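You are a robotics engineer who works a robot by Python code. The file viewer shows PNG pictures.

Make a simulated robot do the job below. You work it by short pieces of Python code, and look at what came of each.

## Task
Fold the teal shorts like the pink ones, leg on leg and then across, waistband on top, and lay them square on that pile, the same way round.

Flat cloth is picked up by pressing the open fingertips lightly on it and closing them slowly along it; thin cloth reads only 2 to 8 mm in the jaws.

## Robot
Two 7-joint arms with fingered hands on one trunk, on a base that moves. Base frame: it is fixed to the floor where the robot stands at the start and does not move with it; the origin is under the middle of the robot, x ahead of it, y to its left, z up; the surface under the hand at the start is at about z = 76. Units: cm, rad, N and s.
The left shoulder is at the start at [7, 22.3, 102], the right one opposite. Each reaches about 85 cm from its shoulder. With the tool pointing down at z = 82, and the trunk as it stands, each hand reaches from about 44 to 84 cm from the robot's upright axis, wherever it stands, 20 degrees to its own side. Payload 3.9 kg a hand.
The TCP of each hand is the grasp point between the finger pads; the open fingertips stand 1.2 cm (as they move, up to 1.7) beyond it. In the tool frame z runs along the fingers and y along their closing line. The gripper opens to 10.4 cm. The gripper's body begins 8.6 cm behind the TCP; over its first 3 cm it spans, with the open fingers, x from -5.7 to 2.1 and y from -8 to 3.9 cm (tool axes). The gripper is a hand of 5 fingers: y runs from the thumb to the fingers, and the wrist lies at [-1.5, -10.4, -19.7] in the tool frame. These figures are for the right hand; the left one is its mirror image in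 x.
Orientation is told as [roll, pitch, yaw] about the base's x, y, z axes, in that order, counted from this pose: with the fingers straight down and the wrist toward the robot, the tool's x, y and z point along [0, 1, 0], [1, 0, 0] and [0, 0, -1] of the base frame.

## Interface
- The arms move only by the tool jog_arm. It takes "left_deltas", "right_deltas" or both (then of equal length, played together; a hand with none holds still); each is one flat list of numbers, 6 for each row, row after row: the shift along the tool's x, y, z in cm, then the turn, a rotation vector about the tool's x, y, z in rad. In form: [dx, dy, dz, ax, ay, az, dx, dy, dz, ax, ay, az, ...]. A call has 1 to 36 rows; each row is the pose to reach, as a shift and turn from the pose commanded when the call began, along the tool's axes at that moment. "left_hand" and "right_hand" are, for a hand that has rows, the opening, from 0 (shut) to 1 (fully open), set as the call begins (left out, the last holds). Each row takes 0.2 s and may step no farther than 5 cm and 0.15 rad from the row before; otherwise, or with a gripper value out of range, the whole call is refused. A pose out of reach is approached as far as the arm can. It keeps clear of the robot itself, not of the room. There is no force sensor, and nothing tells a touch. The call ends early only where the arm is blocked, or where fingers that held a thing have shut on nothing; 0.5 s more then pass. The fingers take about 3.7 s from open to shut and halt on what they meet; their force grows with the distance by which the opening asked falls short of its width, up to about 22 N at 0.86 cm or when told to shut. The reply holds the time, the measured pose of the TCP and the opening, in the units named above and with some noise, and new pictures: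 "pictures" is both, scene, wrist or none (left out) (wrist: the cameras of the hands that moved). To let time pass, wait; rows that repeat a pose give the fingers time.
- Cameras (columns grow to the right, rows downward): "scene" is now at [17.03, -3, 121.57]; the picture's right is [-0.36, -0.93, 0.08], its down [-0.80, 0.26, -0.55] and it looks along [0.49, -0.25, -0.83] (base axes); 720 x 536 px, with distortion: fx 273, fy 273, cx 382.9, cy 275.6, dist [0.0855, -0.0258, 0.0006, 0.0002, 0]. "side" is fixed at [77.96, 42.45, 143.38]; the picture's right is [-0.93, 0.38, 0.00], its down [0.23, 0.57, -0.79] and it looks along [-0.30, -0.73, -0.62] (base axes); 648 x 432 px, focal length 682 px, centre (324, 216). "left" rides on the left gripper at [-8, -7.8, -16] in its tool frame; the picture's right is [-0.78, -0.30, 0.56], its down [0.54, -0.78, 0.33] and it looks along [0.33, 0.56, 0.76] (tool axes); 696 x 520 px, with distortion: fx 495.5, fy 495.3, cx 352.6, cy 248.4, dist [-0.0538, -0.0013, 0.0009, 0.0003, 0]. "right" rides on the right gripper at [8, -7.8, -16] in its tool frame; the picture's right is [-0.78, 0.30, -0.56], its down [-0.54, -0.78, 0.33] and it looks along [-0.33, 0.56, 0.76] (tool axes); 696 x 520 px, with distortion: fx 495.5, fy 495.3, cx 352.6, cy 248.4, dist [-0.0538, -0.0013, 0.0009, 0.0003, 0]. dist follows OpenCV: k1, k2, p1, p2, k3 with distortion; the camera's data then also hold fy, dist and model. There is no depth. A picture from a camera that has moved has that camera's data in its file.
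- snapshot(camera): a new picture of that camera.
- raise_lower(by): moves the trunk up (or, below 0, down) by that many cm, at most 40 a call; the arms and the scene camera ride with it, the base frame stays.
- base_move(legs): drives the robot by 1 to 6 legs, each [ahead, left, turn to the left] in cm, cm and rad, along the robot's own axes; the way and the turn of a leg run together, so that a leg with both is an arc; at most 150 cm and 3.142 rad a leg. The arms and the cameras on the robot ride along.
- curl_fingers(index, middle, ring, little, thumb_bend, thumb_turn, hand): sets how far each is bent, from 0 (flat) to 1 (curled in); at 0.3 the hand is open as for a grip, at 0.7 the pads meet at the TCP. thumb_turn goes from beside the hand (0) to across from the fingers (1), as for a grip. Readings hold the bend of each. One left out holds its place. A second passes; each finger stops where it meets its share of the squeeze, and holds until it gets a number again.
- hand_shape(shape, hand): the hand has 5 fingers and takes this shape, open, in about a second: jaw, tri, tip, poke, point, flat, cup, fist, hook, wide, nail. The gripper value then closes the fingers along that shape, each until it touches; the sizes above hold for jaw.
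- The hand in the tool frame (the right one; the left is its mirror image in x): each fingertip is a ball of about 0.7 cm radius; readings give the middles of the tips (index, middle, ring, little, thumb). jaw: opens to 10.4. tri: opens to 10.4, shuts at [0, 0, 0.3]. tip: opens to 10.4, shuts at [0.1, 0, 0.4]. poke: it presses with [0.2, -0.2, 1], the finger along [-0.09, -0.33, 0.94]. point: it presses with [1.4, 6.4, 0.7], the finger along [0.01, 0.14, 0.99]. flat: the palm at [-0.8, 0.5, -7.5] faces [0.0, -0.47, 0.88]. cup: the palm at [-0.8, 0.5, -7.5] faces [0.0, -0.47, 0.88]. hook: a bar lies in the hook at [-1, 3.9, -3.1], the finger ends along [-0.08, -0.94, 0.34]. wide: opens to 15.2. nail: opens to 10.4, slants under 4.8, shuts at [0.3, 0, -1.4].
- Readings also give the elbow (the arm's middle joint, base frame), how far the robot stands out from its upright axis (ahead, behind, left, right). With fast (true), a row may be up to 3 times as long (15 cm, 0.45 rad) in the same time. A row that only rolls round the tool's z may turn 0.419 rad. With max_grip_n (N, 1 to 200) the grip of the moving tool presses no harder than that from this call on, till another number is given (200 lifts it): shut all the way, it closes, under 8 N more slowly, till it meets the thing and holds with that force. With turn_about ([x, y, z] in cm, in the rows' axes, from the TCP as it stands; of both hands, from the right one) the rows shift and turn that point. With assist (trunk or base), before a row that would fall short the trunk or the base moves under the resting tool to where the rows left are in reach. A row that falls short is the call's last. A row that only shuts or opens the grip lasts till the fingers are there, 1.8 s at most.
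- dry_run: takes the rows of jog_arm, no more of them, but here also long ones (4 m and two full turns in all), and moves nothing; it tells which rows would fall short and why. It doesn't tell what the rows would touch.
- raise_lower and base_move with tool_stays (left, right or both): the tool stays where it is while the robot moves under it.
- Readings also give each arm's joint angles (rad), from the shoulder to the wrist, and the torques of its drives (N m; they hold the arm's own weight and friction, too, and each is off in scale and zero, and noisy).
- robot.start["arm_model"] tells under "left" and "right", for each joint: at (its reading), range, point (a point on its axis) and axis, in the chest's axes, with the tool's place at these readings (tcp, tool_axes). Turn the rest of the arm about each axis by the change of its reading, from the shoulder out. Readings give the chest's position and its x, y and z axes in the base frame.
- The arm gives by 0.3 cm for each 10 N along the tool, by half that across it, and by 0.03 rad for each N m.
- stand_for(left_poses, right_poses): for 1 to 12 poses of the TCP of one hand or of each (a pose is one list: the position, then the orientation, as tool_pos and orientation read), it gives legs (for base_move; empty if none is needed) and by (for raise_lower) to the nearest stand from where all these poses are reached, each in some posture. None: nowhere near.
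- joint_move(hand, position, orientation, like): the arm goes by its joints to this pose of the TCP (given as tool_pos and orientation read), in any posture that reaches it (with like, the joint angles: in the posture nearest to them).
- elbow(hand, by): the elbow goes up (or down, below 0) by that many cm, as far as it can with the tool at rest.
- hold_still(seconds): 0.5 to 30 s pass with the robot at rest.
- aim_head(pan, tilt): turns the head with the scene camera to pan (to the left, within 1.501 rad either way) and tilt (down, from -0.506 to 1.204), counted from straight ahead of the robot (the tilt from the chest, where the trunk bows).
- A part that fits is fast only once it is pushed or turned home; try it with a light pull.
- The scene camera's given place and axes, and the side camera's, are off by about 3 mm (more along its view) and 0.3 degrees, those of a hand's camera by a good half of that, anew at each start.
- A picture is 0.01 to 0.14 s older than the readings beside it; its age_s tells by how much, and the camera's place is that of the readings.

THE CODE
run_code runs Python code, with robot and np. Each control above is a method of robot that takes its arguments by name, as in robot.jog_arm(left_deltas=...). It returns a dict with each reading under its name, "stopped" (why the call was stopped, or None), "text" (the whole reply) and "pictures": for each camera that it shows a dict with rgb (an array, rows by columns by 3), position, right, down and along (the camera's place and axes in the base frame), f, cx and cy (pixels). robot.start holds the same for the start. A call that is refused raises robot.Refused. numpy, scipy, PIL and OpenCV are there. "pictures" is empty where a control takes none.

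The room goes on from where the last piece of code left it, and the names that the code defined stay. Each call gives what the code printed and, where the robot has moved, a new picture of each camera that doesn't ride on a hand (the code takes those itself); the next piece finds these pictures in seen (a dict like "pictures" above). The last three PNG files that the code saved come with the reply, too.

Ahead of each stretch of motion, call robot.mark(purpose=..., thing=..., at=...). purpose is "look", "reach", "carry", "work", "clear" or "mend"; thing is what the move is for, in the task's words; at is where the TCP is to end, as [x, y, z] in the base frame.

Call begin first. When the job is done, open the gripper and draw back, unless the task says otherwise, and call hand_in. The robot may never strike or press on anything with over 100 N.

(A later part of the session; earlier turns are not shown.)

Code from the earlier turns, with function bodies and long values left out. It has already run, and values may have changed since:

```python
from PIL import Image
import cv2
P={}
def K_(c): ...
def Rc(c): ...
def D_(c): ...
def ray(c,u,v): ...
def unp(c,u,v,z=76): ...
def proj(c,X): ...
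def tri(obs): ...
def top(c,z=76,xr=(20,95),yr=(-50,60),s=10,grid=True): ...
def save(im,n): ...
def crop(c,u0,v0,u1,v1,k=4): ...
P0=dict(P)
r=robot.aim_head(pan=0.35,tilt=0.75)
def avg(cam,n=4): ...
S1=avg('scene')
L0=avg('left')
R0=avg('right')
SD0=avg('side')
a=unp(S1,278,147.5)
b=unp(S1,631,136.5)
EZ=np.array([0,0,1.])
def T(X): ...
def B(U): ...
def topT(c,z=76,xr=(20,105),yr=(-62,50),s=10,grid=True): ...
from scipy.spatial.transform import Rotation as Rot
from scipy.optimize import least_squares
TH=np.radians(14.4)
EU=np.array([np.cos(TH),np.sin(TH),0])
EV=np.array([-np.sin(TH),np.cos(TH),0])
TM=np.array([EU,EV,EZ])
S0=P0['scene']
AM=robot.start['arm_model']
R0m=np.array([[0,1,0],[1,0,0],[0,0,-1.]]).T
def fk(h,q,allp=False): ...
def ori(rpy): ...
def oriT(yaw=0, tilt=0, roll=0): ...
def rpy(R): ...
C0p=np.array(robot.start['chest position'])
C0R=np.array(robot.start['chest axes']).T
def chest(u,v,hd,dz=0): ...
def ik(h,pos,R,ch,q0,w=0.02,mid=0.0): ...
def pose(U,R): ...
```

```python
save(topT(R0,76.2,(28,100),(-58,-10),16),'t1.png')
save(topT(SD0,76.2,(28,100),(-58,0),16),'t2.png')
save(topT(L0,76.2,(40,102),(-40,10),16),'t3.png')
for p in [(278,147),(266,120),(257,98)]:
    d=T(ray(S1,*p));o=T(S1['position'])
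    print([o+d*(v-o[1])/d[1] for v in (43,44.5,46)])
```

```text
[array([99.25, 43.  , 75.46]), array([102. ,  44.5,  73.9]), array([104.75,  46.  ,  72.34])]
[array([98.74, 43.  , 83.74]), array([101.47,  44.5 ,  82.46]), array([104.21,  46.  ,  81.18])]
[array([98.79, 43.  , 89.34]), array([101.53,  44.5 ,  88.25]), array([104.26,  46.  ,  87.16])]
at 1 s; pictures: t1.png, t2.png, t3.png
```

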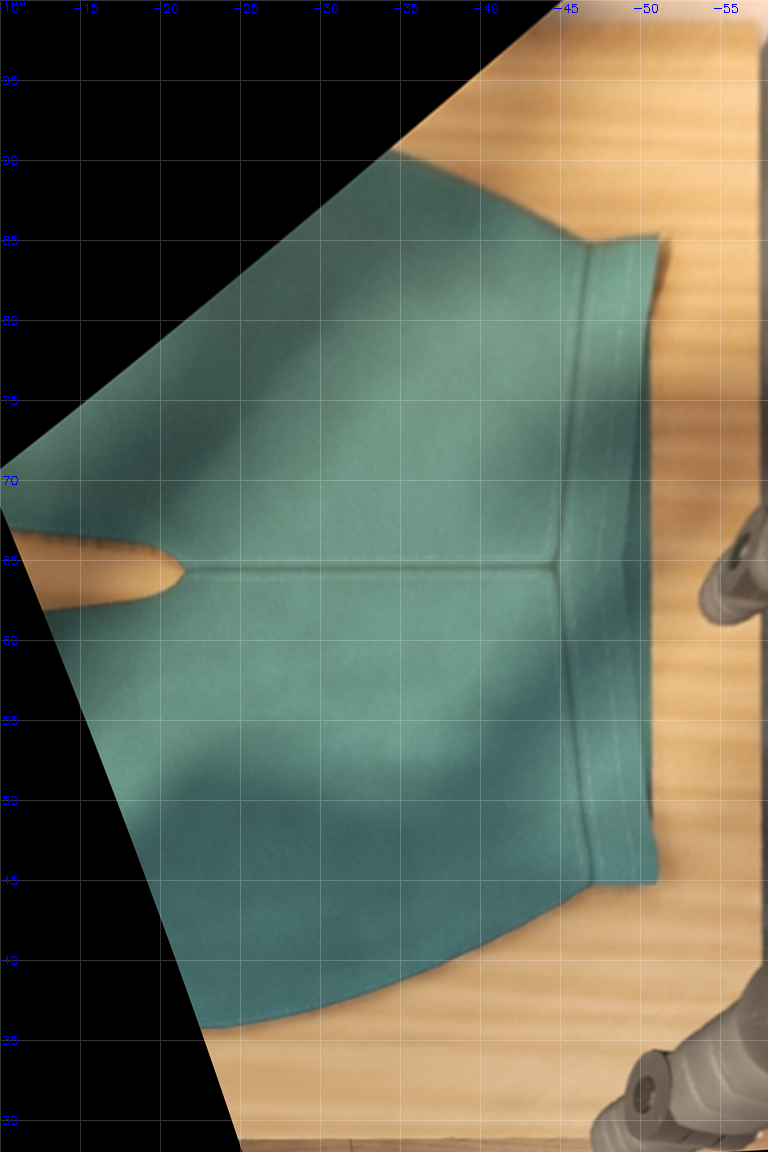

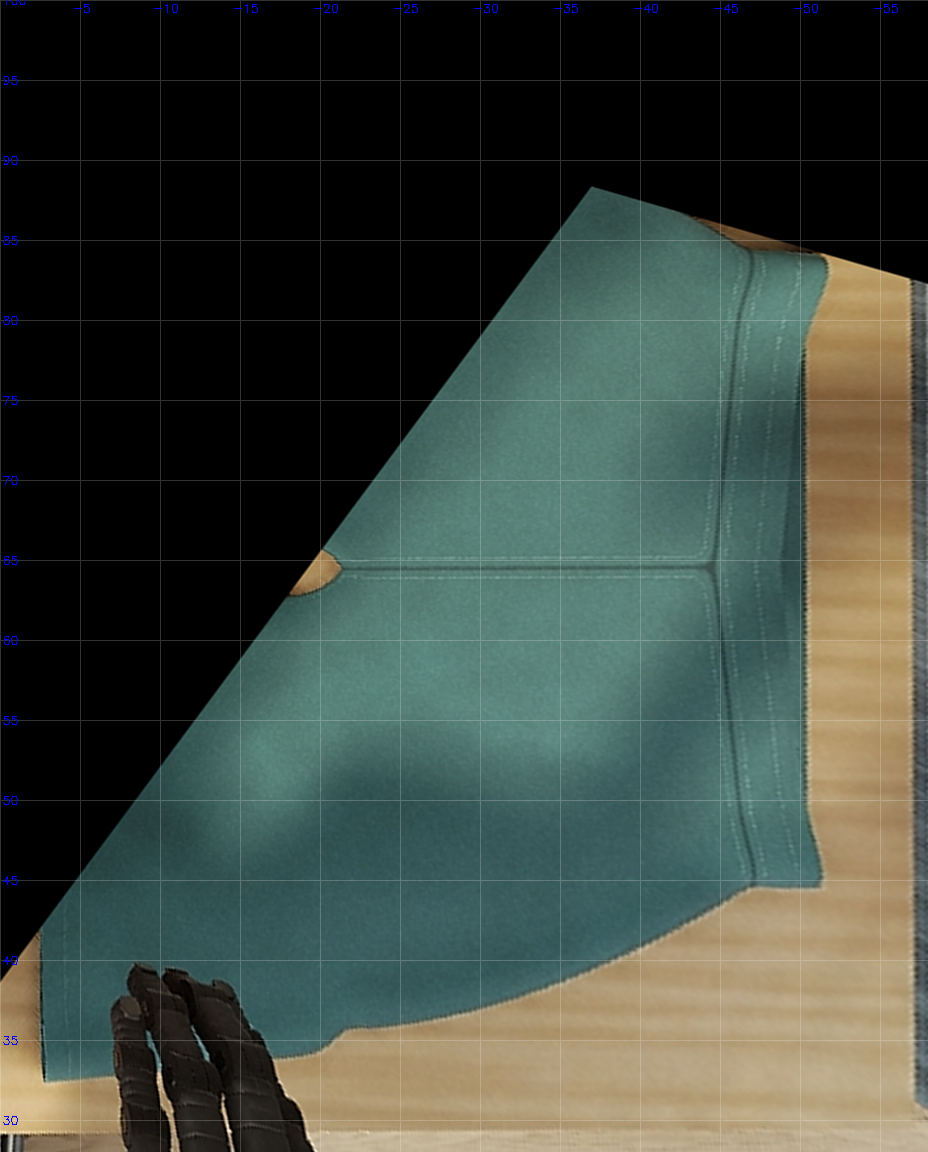

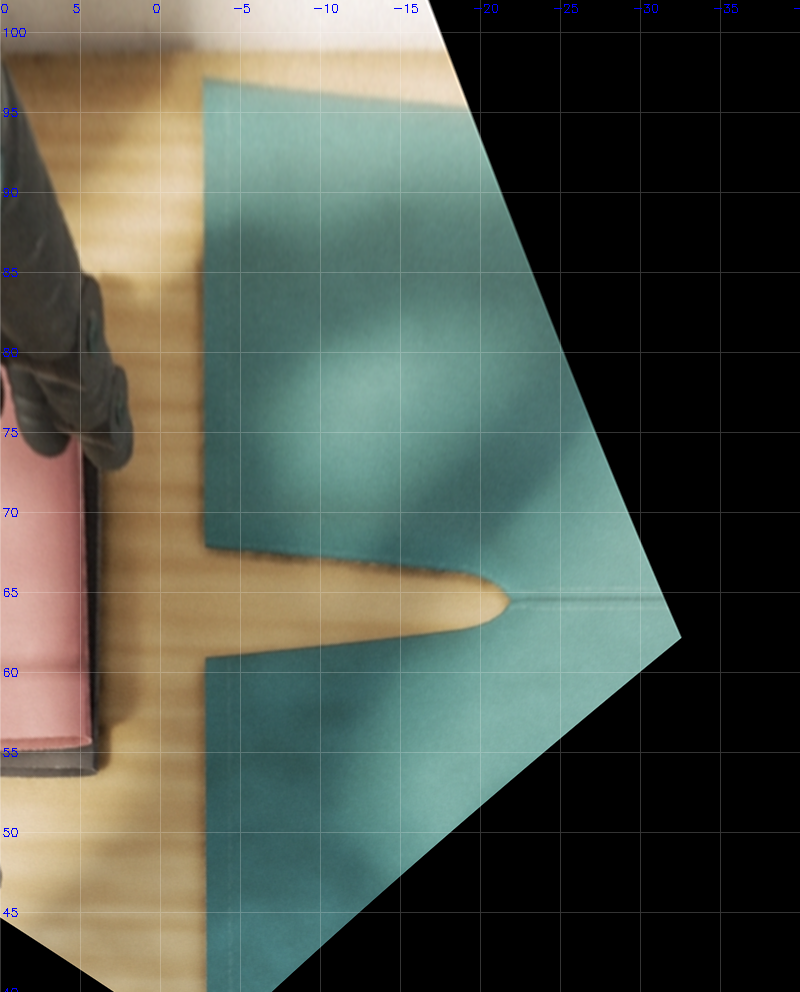

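```python
for nm,ob in {'boxcorner':[(S0,515,213),(SD0,262,171)],'boxback':[(S0,455,168),(SD0,156,213)],'boxtop':[(S0,530,184),(SD0,261,127)],
  'bluecorner':[(S0,517,240),(SD0,308,175)]}.items():
    X,e=tri(ob);print(nm,T(X),e)
print('cabinet',T(unp(SD0,556,163,0)),T(unp(SD0,600,190,0)))
CMD={}
def state(r):
    global ST
    ST=r
def meas(r,h): return np.array(r[h+'_tool_pos']),ori(r[h+'_orientation'])
for h in ['left','right']: CMD[h]=meas(robot.start,h)
def rows(h,path,cur=None):
    p0,R0_=cur or CMD[h];out=[]
    for p,R in path:
        out+=list(R0_.T@(p-p0))+list(Rot.from_matrix(R0_.T@R).as_rotvec())
    return [float(x) for x in out]
def slerp(Ra,Rb,t): return Ra@Rot.from_rotvec(t*Rot.from_matrix(Ra.T@Rb).as_rotvec()).as_matrix()
BASE=np.array([-0.12,-0.13,-0.005])
def rel(U,R,u,v,hd):
    # a pose in table axes as seen from stand (u,v,hd), put relative to the present stand
    a=BASE[2]-(TH+np.radians(hd));Rz=Rot.from_euler('z',a).as_matrix()
    return Rz@(B(U)-B([u,v,0]))+[BASE[0],BASE[1],0],Rz@R
for u0 in [12,14,16,18]:
    L=[rel([91,-6.5,88],oriT(),u0,-22,0),rel([92.8,-6.5,77.3],oriT(),u0,-22,0)]
    Rr=[rel([81,-44.5,88],oriT(),u0,-22,0),rel([82.2,-44.5,77.3],oriT(),u0,-22,0)]
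    print(u0,robot.dry_run(left_deltas=rows('left',L),right_deltas=rows('right',Rr))['text'])
    for h,U in [('left',[92.8,-6.5,77.3]),('right',[82.2,-44.5,77.3])]:
        ch=chest(u0,-22,0);q,e=ik(h,B(U),oriT(),ch,np.array(AM[h]['at']));print(h,q,e,T(ch[0]+ch[1]@fk(h,q,True)[2][3]))
```

```text
boxcorner [ 35.69 -64.54  75.7 ] [array([-1.3,  1.3]), array([-0.8, -2. ])]
boxback [ 56.1 -64.   75.9] [array([-0.3,  0.5]), array([-0.4, -0.8])]
boxtop [ 35.93 -63.22  84.89] [array([ 0.2, -0.2]), array([0.1, 0.2])]
bluecorner [ 29.83 -58.73  75.42] [array([-0.6,  0.6]), array([-0.4, -0.9])]
cabinet [-111.95  -98.12    0.  ] [-110.55  -77.64    0.  ]
12 left hand would fall short: row 2 (row 2: the arm is stretched; short by 2.1 cm and 0.0 rad; the last pose is in reach with the trunk moved by -10.0 cm; with assist the robot looks for a place from which the rows are in reach)
left fingertips at the last pose, as now bent (base frame): [[86.5, 14.4, 77.2], [86.6, 16.1, 77.1], [86.7, 17.8, 77.5], [86.4, 19.3, 79.4], [74.8, 15.0, 77.2]]
right fingertips at the last pose, as now bent (base frame): [[75.7, -22.3, 77.2], [75.8, -24.0, 77.1], [75.8, -25.7, 77.5], [75.6, -27.2, 79.4], [64.0, -22.9, 77.2]]
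left [ 1.67 -0.03 -1.01  0.13  0.89 -0.88  0.18] 0.5668442276627138 [51.58 -2.43 99.35]
right [-1.12  2.54  1.    1.34  1.33 -0.71  0.95] 1.1490972060273215 [ 46.33 -61.59 107.47]
14 every row is in reach
left fingertips at the last pose, as now bent (base frame): [[84.5, 14.4, 77.2], [84.6, 16.1, 77.1], [84.7, 17.8, 77.5], [84.4, 19.3, 79.4], [72.8, 15.0, 77.2]]
right fingertips at the last pose, as now bent (base frame): [[73.7, -22.3, 77.2], [73.8, -24.0, 77.1], [73.8, -25.7, 77.5], [73.6, -27.2, 79.4], [62.0, -22.9, 77.2]]
left [ 1.61  0.16 -1.21  0.54  0.96 -0.99  0.42] 5.596839915156293e-05 [53.28  3.53 97.13]
right [-1.1   2.53  0.97  1.39  1.3  -0.73  1.  ] 3.485731094551583e-05 [ 48.2  -61.65 107.91]
16 every row is in reach
left fingertips at the last pose, as now bent (base frame): [[82.5, 14.4, 77.2], [82.6, 16.1, 77.1], [82.7, 17.8, 77.5], [82.4, 19.3, 79.4], [70.8, 15.0, 77.2]]
right fingertips at the last pose, as now bent (base frame): [[71.7, -22.3, 77.2], [71.8, -24.0, 77.1], [71.8, -25.7, 77.5], [71.6, -27.2, 79.4], [60.0, -22.9, 77.2]]
left [ 1.59  0.27 -1.26  0.78  0.93 -1.05  0.56] 4.124503859225695e-05 [54.59  7.12 96.35]
right [-1.01  2.53  0.84  1.49  1.29 -0.68  1.12] 3.233336875372452e-05 [ 49.51 -61.77 110.22]
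18 every row is in reach
left fingertips at the last pose, as now bent (base frame): [[80.5, 14.4, 77.2], [80.6, 16.1, 77.1], [80.7, 17.8, 77.5], [80.4, 19.3, 79.4], [68.8, 15.0, 77.2]]
right fingertips at the last pose, as now bent (base frame): [[69.7, -22.3, 77.2], [69.8, -24.0, 77.1], [69.8, -25.7, 77.5], [69.6, -27.2, 79.4], [58.0, -22.9, 77.2]]
left [ 1.57  0.35 -1.29  0.95  0.92 -1.09  0.65] 3.137087403454665e-05 [55.87  9.67 95.99]
right [-0.93  2.54  0.74  1.59  1.24 -0.64  1.23] 3.26174505088782e-05 [ 50.79 -61.87 112.07]
at 1 s; pictures: scene, side
```

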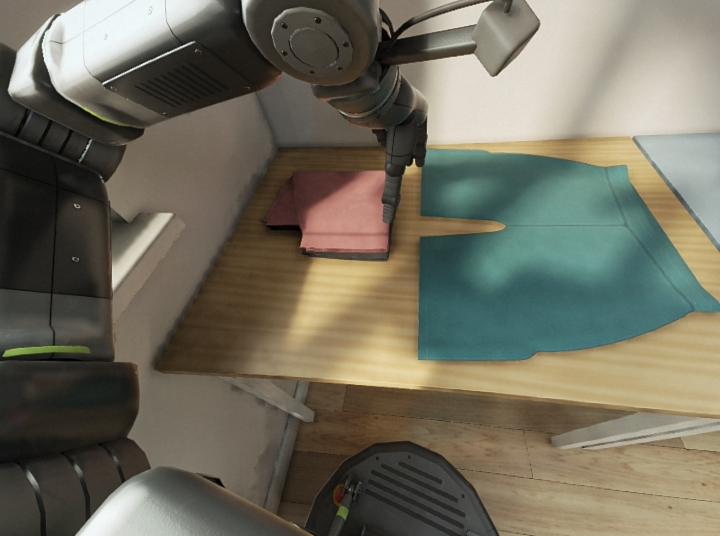

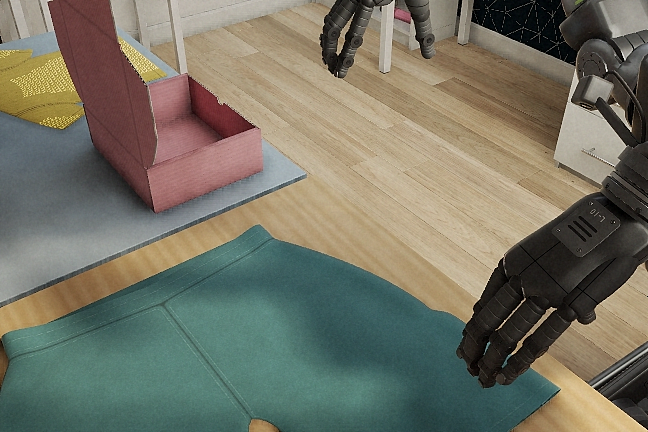

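```python
qL=np.array(AM['left']['at']);qR=np.array(AM['right']['at'])
def show(h,U,R,st,q0,mid=0.3):
    ch=chest(*st);q,e=ik(h,B(U),R,ch,q0,mid=mid);pts=fk(h,q,True)[2]
    print(h,U,q,round(e,2),'elbow',T(ch[0]+ch[1]@pts[3]),'wrist',T(ch[0]+ch[1]@pts[5]));return q
A=(14,-13,-14.4)
q1=show('left',[92.8,-6.5,77.3],oriT(),A,qL)
q2=show('right',[82.2,-44.5,77.3],oriT(),A,qR)
q2=show('right',[82.2,-44.5,77.3],oriT(),A,q1)
q2b=show('right',[82.2,-44.5,77.3],oriT(),A,q1*[1,1,-1,1,-1,1,-1])
L=[rel([88,-6.5,88],oriT(),*A),rel([92.8,-6.5,77.3],oriT(),*A)]
Rr=[rel([78,-44.5,88],oriT(),*A),rel([82.2,-44.5,77.3],oriT(),*A)]
d=robot.dry_run(left_deltas=rows('left',L),right_deltas=rows('right',Rr));print(d)
for st in [(-7,-27,15),(-10,-27,15),(-4,-27,15),(-10,-22,5)]:
  for tl in [25,40]:
    L=[rel([56,-6.5,99],oriT(0,tl*.6),*st),rel([45,-6.5,91],oriT(0,tl*.8),*st),rel([39.5,-6.5,79],oriT(0,tl),*st)]
    Rr=[rel([59.5,-44.5,89],oriT(0,tl*.6),*st),rel([53,-44.5,85],oriT(0,tl*.8),*st),rel([50,-44.5,79.5],oriT(0,tl),*st)]
    print(st,tl,robot.dry_run(left_deltas=rows('left',L),right_deltas=rows('right',Rr))['text'].split('left fingertips')[0])
```

```text
left [92.8, -6.5, 77.3] [ 1.57  0.5  -1.3   0.98  0.88 -1.13  0.8 ] 0.0 elbow [58.05 13.07 96.35] wrist [82.36 -5.   97.02]
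right [82.2, -44.5, 77.3] [-1.12  2.54  1.04  1.4   1.37 -0.58  0.75] 7.31 elbow [ 37.43 -59.84 107.56] wrist [ 64.17 -49.28  97.98]
right [82.2, -44.5, 77.3] [ 1.53  0.36 -1.2   0.97  1.01 -1.05  0.35] 0.0 elbow [ 42.43 -53.31  94.94] wrist [ 71.76 -46.    97.02]
right [82.2, -44.5, 77.3] [ 1.3   0.16 -0.53  0.97  0.51 -1.27  0.1 ] 0.01 elbow [ 42.79 -47.82  88.32] wrist [ 71.76 -46.    97.02]
{'stopped': None, 'text': 'right hand would fall short: row 1, 2 (row 1: joint 1, 2 at its end (1 is at the shoulder); short by 1.7 cm and 0.017 rad; another posture of the arm reaches the last pose; with assist the robot looks for a place from which the rows are in reach)\nleft fingertips at the last pose, as now bent (base frame): [[80.4, 26.2, 77.1], [80.1, 27.9, 77.0], [79.8, 29.6, 77.4], [79.1, 31.0, 79.3], [68.9, 24.0, 77.2]]\nright fingertips at the last pose, as now bent (base frame): [[79.1, -12.0, 77.2], [79.6, -13.6, 77.1], [80.0, -15.3, 77.5], [80.2, -16.8, 79.4], [67.9, -15.4, 77.3]]', 'right hand would fall short': 'row 1, 2 (row 1: joint 1, 2 at its end (1 is at the shoulder); short by 1.7 cm and 0.017 rad; another posture of the arm reaches the last pose; with assist the robot looks for a place from which the rows are in reach)', 'left fingertips at the last pose, as now bent (base frame)': [[80.4, 26.2, 77.1], [80.1, 27.9, 77.0], [79.8, 29.6, 77.4], [79.1, 31.0, 79.3], [68.9, 24.0, 77.2]], 'right fingertips at the last pose, as now bent (base frame)': [[79.1, -12.0, 77.2], [79.6, -13.6, 77.1], [80.0, -15.3, 77.5], [80.2, -16.8, 79.4], [67.9, -15.4, 77.3]], 'pictures': {}}
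(-7, -27, 15) 25 every row is in reach

(-7, -27, 15) 40 every row is in reach

(-10, -27, 15) 25 every row is in reach

(-10, -27, 15) 40 every row is in reach

(-4, -27, 15) 25 every row is in reach

(-4, -27, 15) 40 every row is in reach

(-10, -22, 5) 25 every row is in reach

(-10, -22, 5) 40 every row is in reach
at 1 s; pictures: scene, side
```

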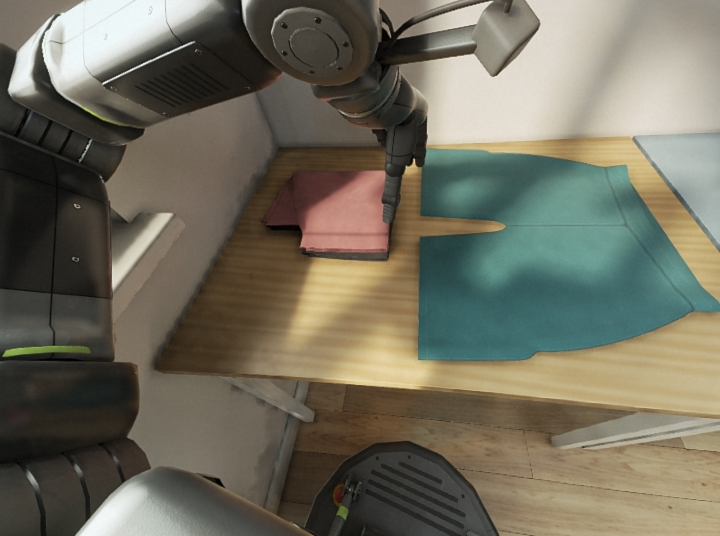

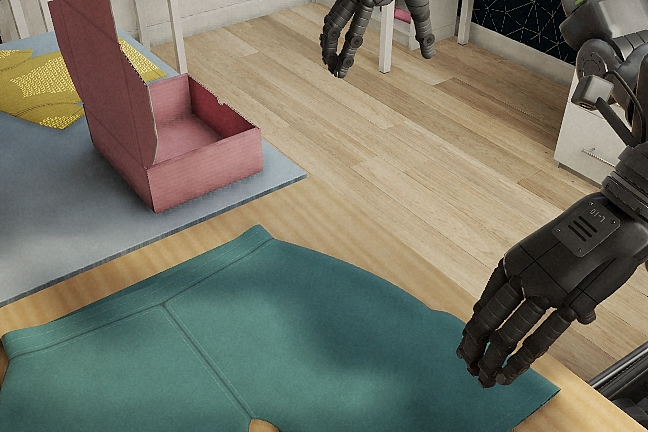

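```python
chn=(C0p,C0R)
for U in [[74,-43,92],[70,-40,96],[66,-38,100]]:
    p,R=rel(U,oriT(),*A)
    qt,e=ik('right',p,R,chn,np.array([1.8,0.6,-1.3,1.5,1.2,-1.3,0.7]),mid=0.3)
    print(U,T(p),qt,e)
    for t in np.linspace(0,1,9):
        q=qR+(qt-qR)*t;a,b,pts=fk('right',q,True)
        print('  ',T(C0p+C0R@a),T(C0p+C0R@pts[3]),T(C0p+C0R@pts[5]),(C0R@b)[:,2])
```

```text
[74, -43, 92] [ 59.7 -30.4  92. ] [ 1.86  0.61 -1.39  1.45  1.24 -1.27  0.62] 0.0006007721155136944
   [ 35.26 -34.4  108.09] [ -1.85 -47.2  124.27] [ 24.77 -33.14 127.8 ] [ 0.   -0.01 -1.  ]
   [ 34.23 -44.   109.15] [ -6.49 -50.52 118.65] [ 21.52 -43.12 127.54] [ 0.1   0.14 -0.98]
   [ 33.58 -51.03 106.53] [ -8.2  -53.17 111.9 ] [ 19.55 -51.29 123.95] [ 0.16  0.28 -0.94]
   [ 35.15 -54.37 101.57] [ -6.71 -55.02 105.27] [ 20.57 -56.53 118.39] [ 0.17  0.41 -0.9 ]
   [ 39.33 -53.66  96.31] [ -2.34 -55.91 100.01] [ 25.   -58.08 112.9 ] [ 0.12  0.49 -0.86]
   [ 45.11 -49.42  92.39] [  4.09 -55.67  97.07] [ 31.84 -55.72 109.26] [ 0.04  0.51 -0.86]
   [ 50.99 -42.96  90.47] [ 11.43 -54.14  96.96] [ 39.23 -49.83 108.22] [-0.04  0.44 -0.9 ]
   [ 55.9  -36.05  90.4 ] [ 18.41 -51.21  99.65] [ 45.38 -41.39 109.4 ] [-0.07  0.26 -0.96]
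   [ 59.71 -30.4   92.  ] [ 23.93 -46.89 104.58] [ 49.25 -31.84 111.72] [-0. -0. -1.]
[70, -40, 96] [ 55.72 -27.38  96.  ] [ 1.99  0.64 -1.44  1.62  1.32 -1.34  0.76] 0.0007848368061882006
   [ 35.26 -34.4  108.09] [ -1.85 -47.2  124.27] [ 24.77 -33.14 127.8 ] [ 0.   -0.01 -1.  ]
   [ 33.72 -43.41 108.95] [ -6.75 -50.39 118.74] [ 21.2  -42.57 127.47] [ 0.09  0.14 -0.99]
   [ 32.88 -49.51 106.48] [ -8.57 -53.   112.05] [ 19.09 -50.06 124.08] [ 0.15  0.29 -0.94]
   [ 34.41 -51.9  102.15] [ -7.06 -54.9  105.56] [ 20.06 -54.63 119.09] [ 0.15  0.42 -0.89]
   [ 38.42 -50.42  97.92] [ -2.6  -55.91 100.6 ] [ 24.33 -55.62 114.49] [ 0.1   0.51 -0.85]
   [ 43.73 -45.71  95.15] [  3.89 -55.84  98.18] [ 30.74 -52.82 111.91] [ 0.01  0.53 -0.85]
   [ 48.84 -39.13  94.15] [ 11.13 -54.47  98.78] [ 37.35 -46.66 111.8 ] [-0.06  0.45 -0.89]
   [ 52.82 -32.45  94.51] [ 17.77 -51.68 102.26] [ 42.46 -38.16 113.5 ] [-0.08  0.27 -0.96]
   [ 55.72 -27.38  96.  ] [ 22.67 -47.45 107.94] [ 45.27 -28.82 115.72] [-0. -0. -1.]
[66, -38, 100] [ 51.73 -25.36 100.  ] [ 2.12  0.67 -1.45  1.73  1.41 -1.41  0.85] 0.0010058218604195705
   [ 35.26 -34.4  108.09] [ -1.85 -47.2  124.27] [ 24.77 -33.14 127.8 ] [ 0.   -0.01 -1.  ]
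   [ 33.26 -42.87 108.99] [ -7.   -50.28 118.8 ] [ 20.83 -42.1  127.57] [ 0.09  0.15 -0.99]
   [ 32.2  -48.24 106.81] [ -8.93 -52.84 112.14] [ 18.5  -49.08 124.47] [ 0.14  0.3  -0.94]
   [ 33.6  -49.9  103.13] [ -7.4  -54.78 105.77] [ 19.31 -53.18 120.02] [ 0.14  0.44 -0.89]
   [ 37.34 -47.88  99.83] [ -2.84 -55.9  101.11] [ 23.34 -53.8  116.24] [ 0.08  0.53 -0.84]
   [ 42.13 -42.9   98.05] [  3.69 -55.96  99.2 ] [ 29.28 -50.76 114.58] [-0.    0.54 -0.84]
   [ 46.48 -36.32  97.82] [ 10.78 -54.71 100.48] [ 35.15 -44.47 115.3 ] [-0.07  0.46 -0.89]
   [ 49.61 -29.92  98.55] [ 17.   -51.99 104.71] [ 39.34 -35.98 117.48] [-0.08  0.27 -0.96]
   [ 51.73 -25.36 100.  ] [ 21.18 -47.76 111.06] [ 41.28 -26.8  119.72] [ 0. -0. -1.]
at 1 s; pictures: none, as the robot has not moved
```

```python
def info(r,tips=False):
    global BASE,ST
    ST=r;BASE=np.array(r['robot x, y, heading'])
    print('stopped',r['stopped'],'t',r['clock'],'base',T([BASE[0],BASE[1],0])[:2],round(np.degrees(BASE[2]-TH),1),'chest z',r['chest position'][2])
    for h in ['left','right']:
        print(' ',h,T(r[h+'_tool_pos']),'rpyT',np.degrees(Rot.from_matrix(TM@ori(r[h+'_orientation'])@R0m.T).as_euler('xyz')).round(1),'gap',r[h+'_finger_gap'],'elb',T(r[h+'_elbow']),'q',np.array(r[h+'_joint angles']),'\n     tau',np.array(r[h+'_joint torques']),'bend',r[h+'_bend'])
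        if tips: print('     tips',r[h+'_fingertips'])
p,R=rel([70,-40,96],oriT(),*A)
robot.mark(purpose='reach',thing='far leg of the teal shorts',at=[float(x) for x in B([70,-40,96])])
r=robot.joint_move(hand='right',position=[float(x) for x in p],orientation=[float(x) for x in rpy(R)],like=[1.99,0.64,-1.44,1.62,1.32,-1.34,0.76])
info(r)
def goto(u,v,hd,**k):
    d=B([u,v,0])[:2]-BASE[:2];c,s=np.cos(BASE[2]),np.sin(BASE[2])
    return [float(c*d[0]+s*d[1]),float(-s*d[0]+c*d[1]),float(TH+np.radians(hd)-BASE[2])]
leg=goto(*A);leg[2]=0.0;print(leg)
if r['stopped'] is None:
    r=robot.base_move(legs=[leg]);info(r);print(r['text'])
```

```text
stopped None t 6.2 base [-0.15 -0.1 ] -14.7 chest z 102.7
  left [48.17  0.15 99.25] rpyT [  0.    0.1 -14.4] gap 10.38 elb [ 41.05  33.23 110.6 ] q [ 2.1   0.72 -1.32  2.1   1.38 -1.72  1.34] 
     tau [ 7.82  0.03  7.99 -2.94 -0.56  0.18 -0.14] bend [0.3, 0.3, 0.3, 0.3, 0.3, 0.97]
  right [ 55.75 -27.35  95.96] rpyT [ 0.1  0.2 -0.2] gap 10.38 elb [ 22.59 -47.51 107.9 ] q [ 1.99  0.64 -1.43  1.62  1.32 -1.35  0.76] 
     tau [17.12 -0.42  8.12 -0.23 -0.42  0.36  0.09] bend [0.3, 0.3, 0.3, 0.3, 0.3, 0.97]
[16.957820801514863, -8.895245113976431, 0.0]
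stopped None t 8.5 base [ 14.75 -12.79] -14.2 chest z 102.7
  left [ 62.58 -12.66  99.27] rpyT [  0.    0.1 -14.3] gap 10.38 elb [ 55.4   20.36 110.6 ] q [ 2.1   0.72 -1.32  2.1   1.38 -1.72  1.34] 
     tau [ 7.36  0.49  7.72 -3.2  -0.62  0.23 -0.16] bend [0.3, 0.3, 0.3, 0.3, 0.3, 0.97]
  right [ 70.23 -40.15  96.02] rpyT [ 0.1  0.1 -0.1] gap 10.38 elb [ 37.14 -60.42 108.  ] q [ 1.99  0.65 -1.43  1.62  1.32 -1.35  0.76] 
     tau [16.51 -0.7   7.9  -0.5  -0.47  0.47  0.05] bend [0.3, 0.3, 0.3, 0.3, 0.3, 0.97]
clock: 8.5
left_tool_pos: [63.76, 3.3, 99.27]
left_orientation: [0.0, 0.002, 0.002]
left_finger_gap: 10.38
left_shape: jaw
left_bend: [0.3, 0.3, 0.3, 0.3, 0.3, 0.97]
left_fingertips: [[-0.65, 5.81, 0.33], [1.1, 5.94, 0.39], [2.8, 5.97, -0.03], [4.31, 5.74, -1.93], [-0.01, -5.96, 0.19]]
left_joint angles: [2.105, 0.717, -1.321, 2.105, 1.377, -1.721, 1.344]
left_joint torques: [7.36, 0.49, 7.72, -3.2, -0.62, 0.23, -0.16]
left_elbow: [48.6, 33.5, 110.6]
right_tool_pos: [78.01, -21.42, 96.02]
right_orientation: [0.002, 0.002, 0.25]
right_finger_gap: 10.38
right_shape: jaw
right_bend: [0.3, 0.3, 0.3, 0.3, 0.3, 0.97]
right_fingertips: [[0.68, 5.82, 0.24], [-1.08, 5.85, 0.38], [-2.77, 5.87, -0.08], [-4.33, 5.71, -1.85], [0.0, -5.9, 0.19]]
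right_joint angles: [1.993, 0.646, -1.431, 1.623, 1.319, -1.349, 0.759]
right_joint torques: [16.51, -0.7, 7.9, -0.5, -0.47, 0.47, 0.05]
right_elbow: [51.0, -49.29, 108.0]
trunk travel left (down, up): [-14.8, 24.4]
robot x, y, heading: [17.47, -8.72, 0.003]
stands out: [69.0, 43.0, 49.0, 48.0]
chest position: [20.54, -8.93, 102.7]
chest axes: [[0.9773, 0.0029, -0.2118], [-0.003, 1.0, -0.0001], [0.2118, 0.0007, 0.9773]]
head pan, tilt: [0.349, 0.75]
at 8 s; pictures: scene, side
```

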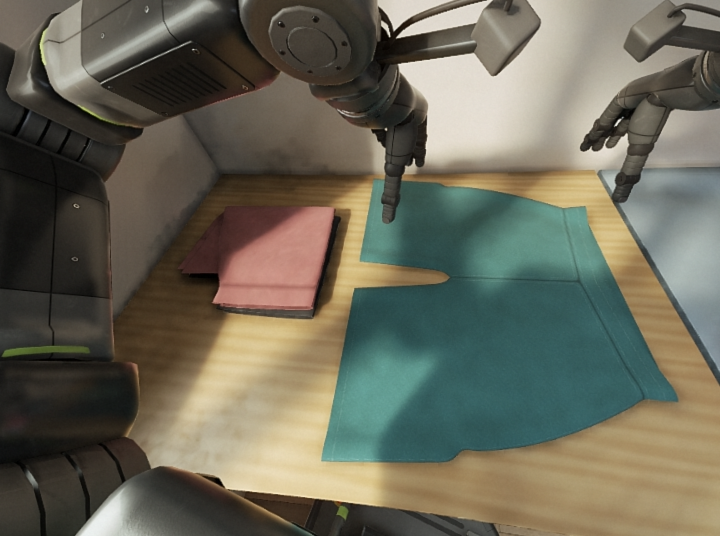

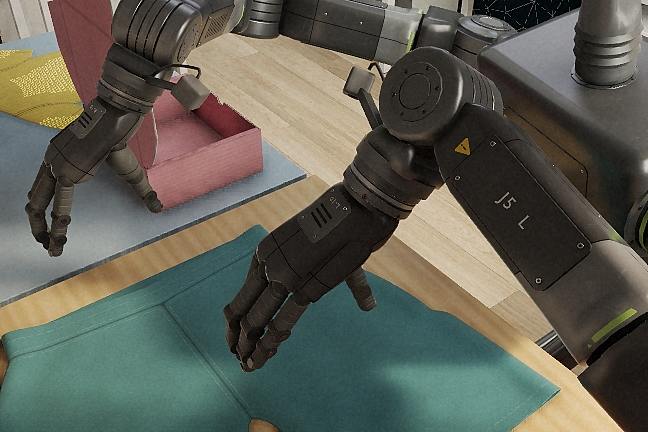

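```python
for h in ['left','right']: CMD[h]=meas(r,h)
S2=avg('scene');L2=avg('left');R2=avg('right')
save(np.hstack([L2['rgb'],R2['rgb']]),'w.png')
save(topT(S2,76.2,(25,102),(-60,45),11),'t1.png')
def tealmask(im):
    im=im.astype(float);R,G,Bc=im[...,0],im[...,1],im[...,2]
    return np.clip(((G-R)/(G+R+10)+0.12)/0.25,0,1)
def sweep(ca,cb,xr,yr):
    out=[]
    for z in np.arange(75,77.6,.1):
        a=tealmask(topT(ca,z,xr,yr,10,False));b=tealmask(topT(cb,z,xr,yr,10,False))
        out.append((np.mean((a-b)**2),z))
    return round(min(out)[1],2),round(min(out)[0],4)
for nm,(a,b) in {'S1S2':(S1,S2),'S0S2':(S0,S2),'L0R0':(L0,R0),'L0S2':(L0,S2),'R0S2':(R0,S2),'R0SD':(R0,SD0),'S2SD':(S2,SD0)}.items():
    print(nm,'crotch',sweep(a,b,(61,68),(-24,-17)),'waist',sweep(a,b,(42,50),(-53,-44)),'hem',sweep(a,b,(57,71),(-8,1)))
save(np.hstack([topT(L2,76.2,(60,102),(-40,10),14),topT(R2,76.2,(60,102),(-60,-10),14)]),'t2.png')
```

```text
S1S2 crotch (np.float64(76.1), np.float64(0.0023)) waist (np.float64(76.4), np.float64(0.0268)) hem (np.float64(76.2), np.float64(0.0247))
S0S2 crotch (np.float64(76.3), np.float64(0.0028)) waist (np.float64(76.5), np.float64(0.007)) hem (np.float64(76.2), np.float64(0.0246))
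L0R0 crotch (np.float64(76.3), np.float64(0.0258)) waist (np.float64(77.5), np.float64(0.2277)) hem (np.float64(75.0), np.float64(0.1795))
L0S2 crotch (np.float64(77.5), np.float64(0.0075)) waist (np.float64(77.5), np.float64(0.1797)) hem (np.float64(77.5), np.float64(0.0153))
R0S2 crotch (np.float64(75.0), np.float64(0.0104)) waist (np.float64(76.1), np.float64(0.0085)) hem (np.float64(77.5), np.float64(0.126))
R0SD crotch (np.float64(76.0), np.float64(0.0848)) waist (np.float64(76.4), np.float64(0.0164)) hem (np.float64(75.0), np.float64(0.0))
S2SD crotch (np.float64(76.2), np.float64(0.0673)) waist (np.float64(76.4), np.float64(0.0038)) hem (np.float64(77.5), np.float64(0.126))
at 8 s; pictures: w.png, t1.png, t2.png
```

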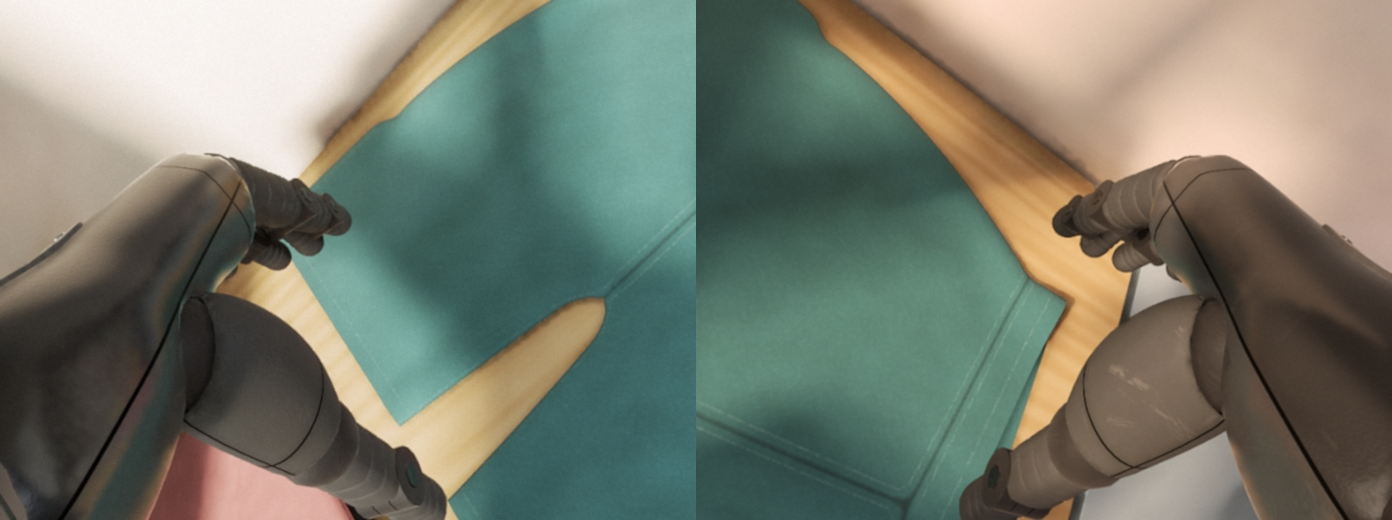

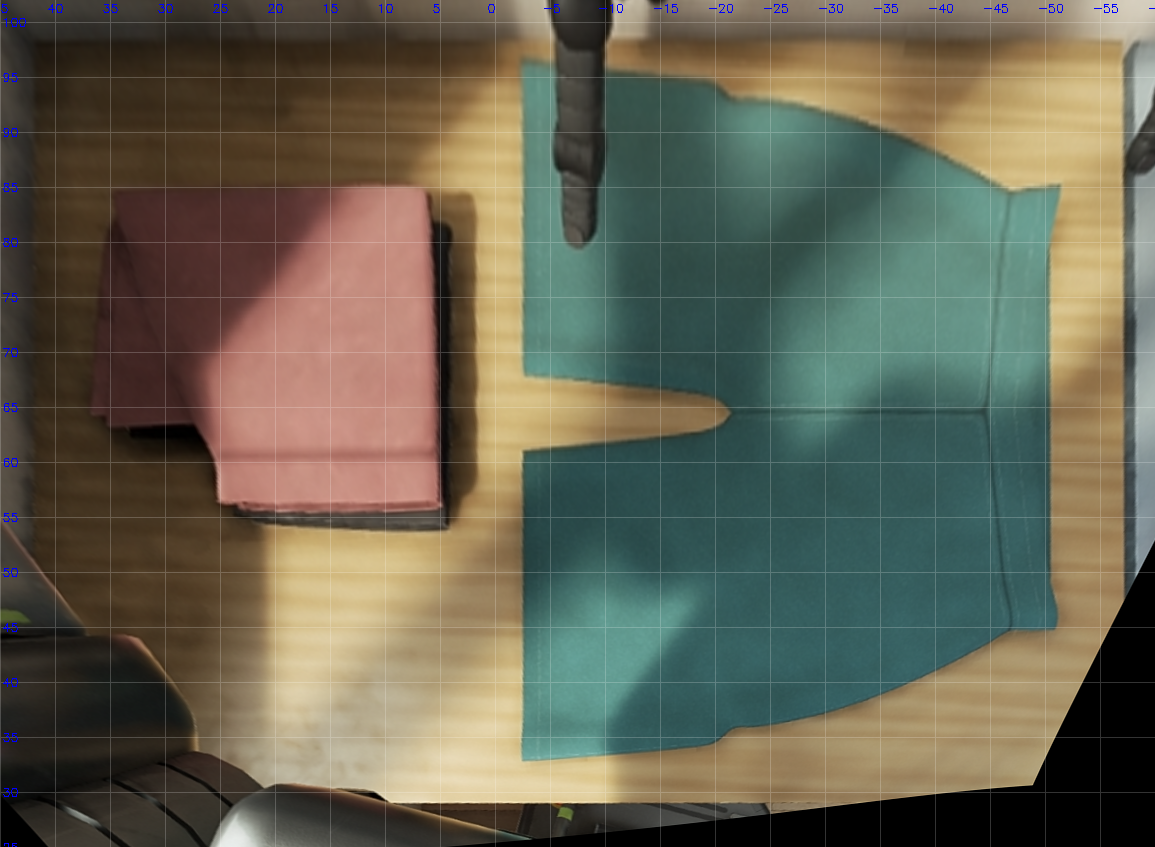

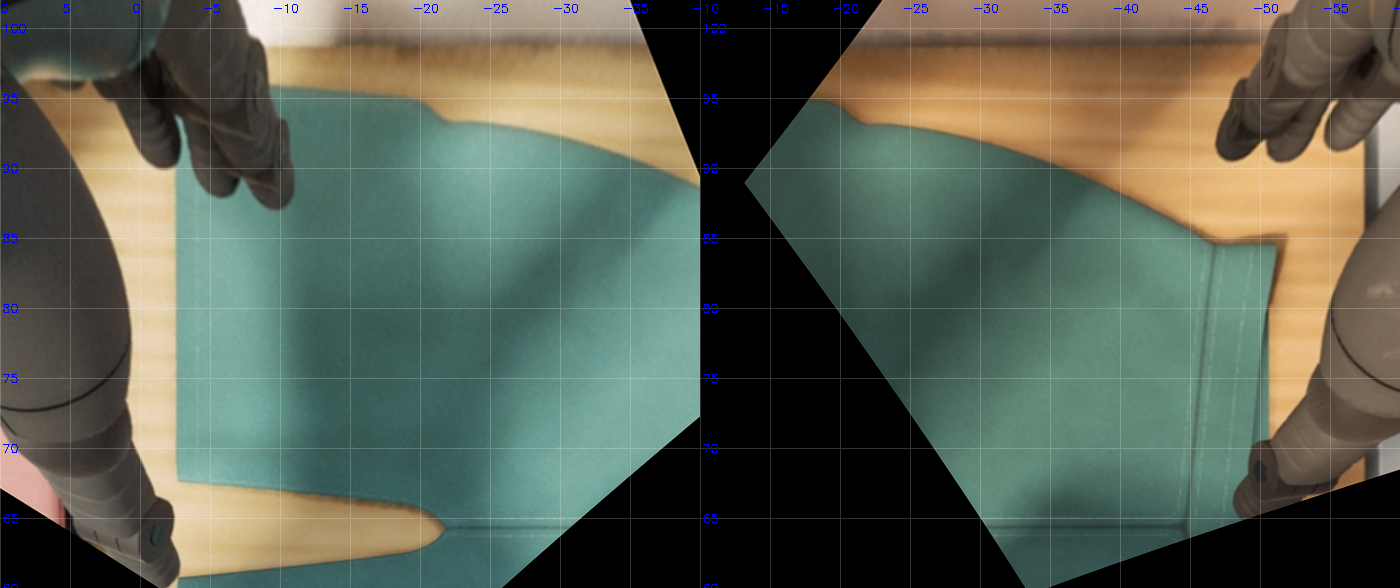

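```python
from scipy.interpolate import CubicSpline, PchipInterpolator
def curve(h,wps,n,ease=True,start=None):
    # wps: list of (U in table axes, R); smooth curve from the commanded pose through them
    p0,Ra=start or CMD[h]
    Ps=np.array([p0]+[B(U) for U,_ in wps]);Rs=[Ra]+[R for _,R in wps]
    d=np.linalg.norm(np.diff(Ps,axis=0),axis=1)+np.array([15*Rot.from_matrix(Rs[i].T@Rs[i+1]).magnitude() for i in range(len(wps))])+1e-6
    s=np.r_[0,np.cumsum(d)]/d.sum();f=PchipInterpolator(s,Ps)
    out=[]
    for k in range(1,n+1):
        t=k/n
        if ease: t=t-0.8*np.sin(2*np.pi*t)/(2*np.pi)
        t=min(t,1);i=min(np.searchsorted(s,t,side='right')-1,len(wps)-1)
        out.append((f(t),slerp(Rs[i],Rs[i+1],(t-s[i])/(s[i+1]-s[i]))))
    return out
def chk(h,path):
    pp=[CMD[h]]+path
    return max(np.linalg.norm(pp[i+1][0]-pp[i][0]) for i in range(len(path))),max(Rot.from_matrix(pp[i][1].T@pp[i+1][1]).magnitude() for i in range(len(path)))
def jog(left=None,right=None,lg=None,rg=None,dry=False,tips=False,**k):
    a={}
    if left: a['left_deltas']=rows('left',left)
    if right: a['right_deltas']=rows('right',right)
    if dry:
        print([np.round(chk(h,p),3) for h,p in (('left',left),('right',right)) if p],robot.dry_run(**a)['text'].split('fingertips')[0]);return
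    if lg is not None: a['left_hand']=lg
    if rg is not None: a['right_hand']=rg
    r=robot.jog_arm(**a,**k)
    for h,p in (('left',left),('right',right)):
        if p: CMD[h]=p[-1] if r['stopped'] is None else meas(r,h)
    info(r,tips)
    if r['stopped']: print(r['text'])
    return r
def mark(pu,th,U): robot.mark(purpose=pu,thing=th,at=[float(round(x,1)) for x in B(U)])
pl=curve('left',[([86,-7.5,88],oriT()),([92.4,-6.5,80.5],oriT())],14)
pr=curve('right',[([79,-43.5,87],oriT()),([81.8,-44.6,80.5],oriT())],14)
jog(pl,pr,dry=True)
mark('reach','far leg of the teal shorts',[92.4,-6.5,77.4])
r=jog(pl,pr,0.46,0.46,tips=True)
L3=avg('left');R3=avg('right')
save(np.hstack([L3['rgb'],R3['rgb']]),'w.png')
save(np.hstack([topT(L3,76.2,(75,102),(-25,5),20),topT(R3,76.2,(75,102),(-58,-28),20)]),'t2.png')
```

```text
[array([4.53, 0.04]), array([2.52, 0.  ])] every row is in reach
left 
stopped None t 12.4 base [ 14.75 -12.79] -14.2 chest z 102.7
  left [92.35 -6.46 80.63] rpyT [ 0.1  0.  -0.2] gap 4.78 elb [ 58.55  14.91 100.6 ] q [ 1.73  0.55 -1.51  1.08  1.03 -1.13  0.88] 
     tau [12.31  1.13  8.27 -0.02 -0.34  0.44 -0.16] bend [0.51, 0.51, 0.52, 0.52, 0.51, 1.0]
     tips [[-0.63, 3.14, 0.42], [1.11, 3.17, 0.44], [2.7, 3.18, -0.08], [4.16, 3.31, -1.22], [0.0, -3.18, 0.3]]
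  right [ 81.83 -44.61  80.47] rpyT [ 0.2  0.3 -0. ] gap 4.67 elb [ 42.33 -55.47 100.1 ] q [ 1.72  0.44 -1.49  1.07  1.23 -1.    0.46] 
     tau [20.28  0.01  6.89  1.03 -0.22  0.51  0.08] bend [0.51, 0.51, 0.52, 0.52, 0.53, 1.0]
     tips [[0.67, 2.99, 0.51], [-1.04, 3.07, 0.41], [-2.72, 3.08, -0.02], [-4.19, 3.33, -1.2], [-0.03, -3.07, 0.35]]
at 12 s; pictures: scene, side, w.png, t2.png
```

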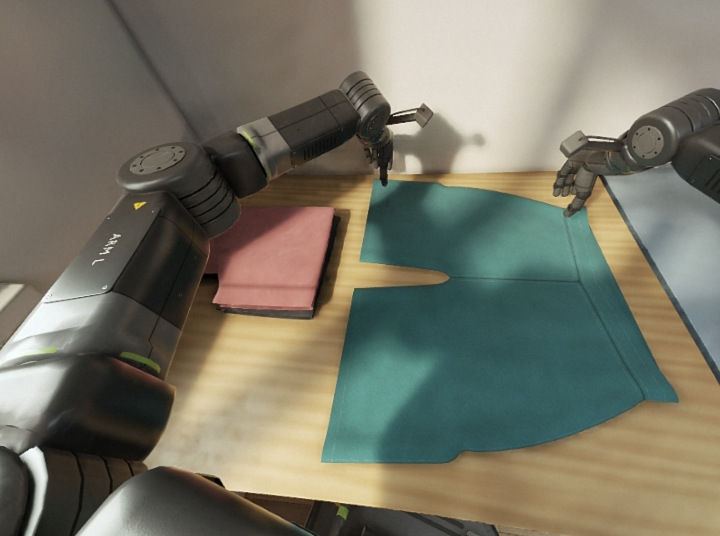

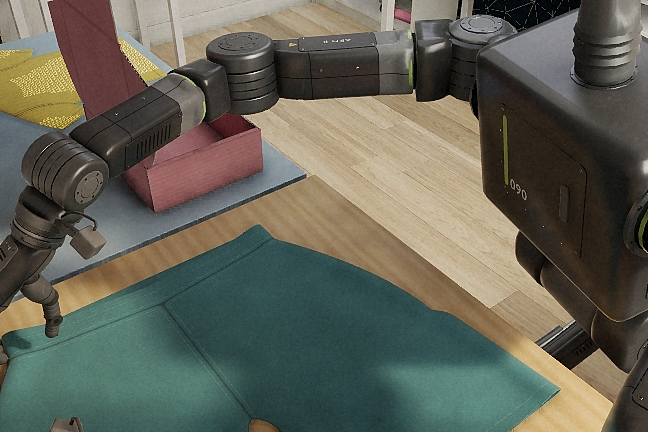

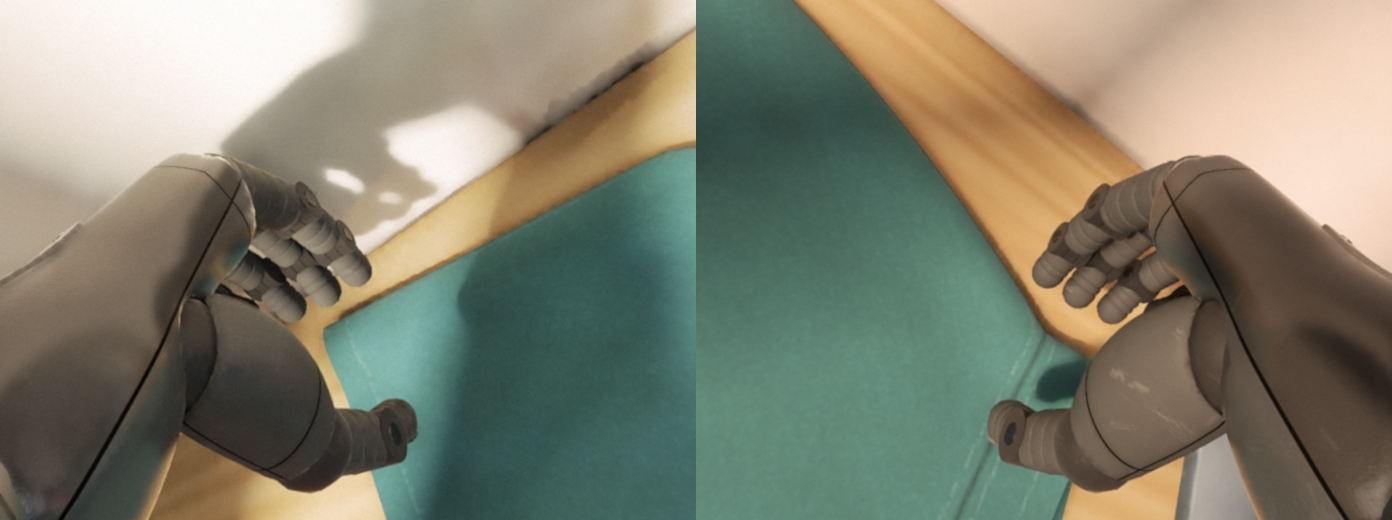

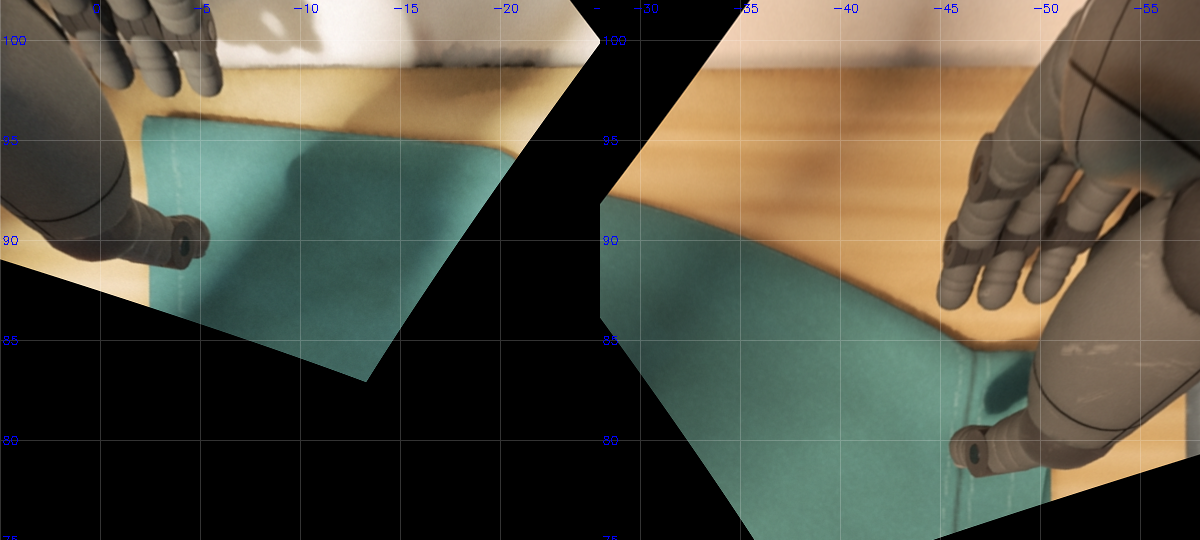

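```python
pl=curve('left',[([92.1,-6.5,77.1],oriT())],6)
pr=curve('right',[([81.5,-44.6,77.1],oriT())],6)
r=jog(pl,pr,tips=True)
L4=avg('left');R4=avg('right')
save(np.hstack([L4['rgb'],R4['rgb']]),'w.png')
save(np.hstack([crop(L4,220,180,480,480,3),crop(R4,230,180,490,480,3)]),'w2.png')
```

```text
stopped None t 14.0 base [ 14.75 -12.79] -14.2 chest z 102.72
  left [92.01 -6.48 77.33] rpyT [-0.  -0.1 -0.2] gap 4.78 elb [58.45 14.93 98.9 ] q [ 1.67  0.55 -1.52  1.09  0.99 -1.08  0.92] 
     tau [10.9   0.75  7.25  0.07 -0.25  0.11 -0.12] bend [0.51, 0.51, 0.52, 0.52, 0.51, 1.0]
     tips [[-0.63, 3.14, 0.42], [1.11, 3.17, 0.44], [2.7, 3.18, -0.08], [4.16, 3.31, -1.22], [0.0, -3.18, 0.3]]
  right [ 81.58 -44.59  77.37] rpyT [ 0.2  0.1 -0. ] gap 4.76 elb [ 42.12 -55.52  98.5 ] q [ 1.66  0.44 -1.5   1.07  1.19 -0.95  0.48] 
     tau [16.67 -0.17  4.87  0.87 -0.1   0.09 -0.06] bend [0.51, 0.51, 0.52, 0.52, 0.52, 1.0]
     tips [[0.67, 2.99, 0.51], [-1.04, 3.07, 0.41], [-2.72, 3.08, -0.02], [-4.19, 3.33, -1.2], [-0.03, -3.07, 0.35]]
at 14 s; pictures: scene, side, w.png, w2.png
```

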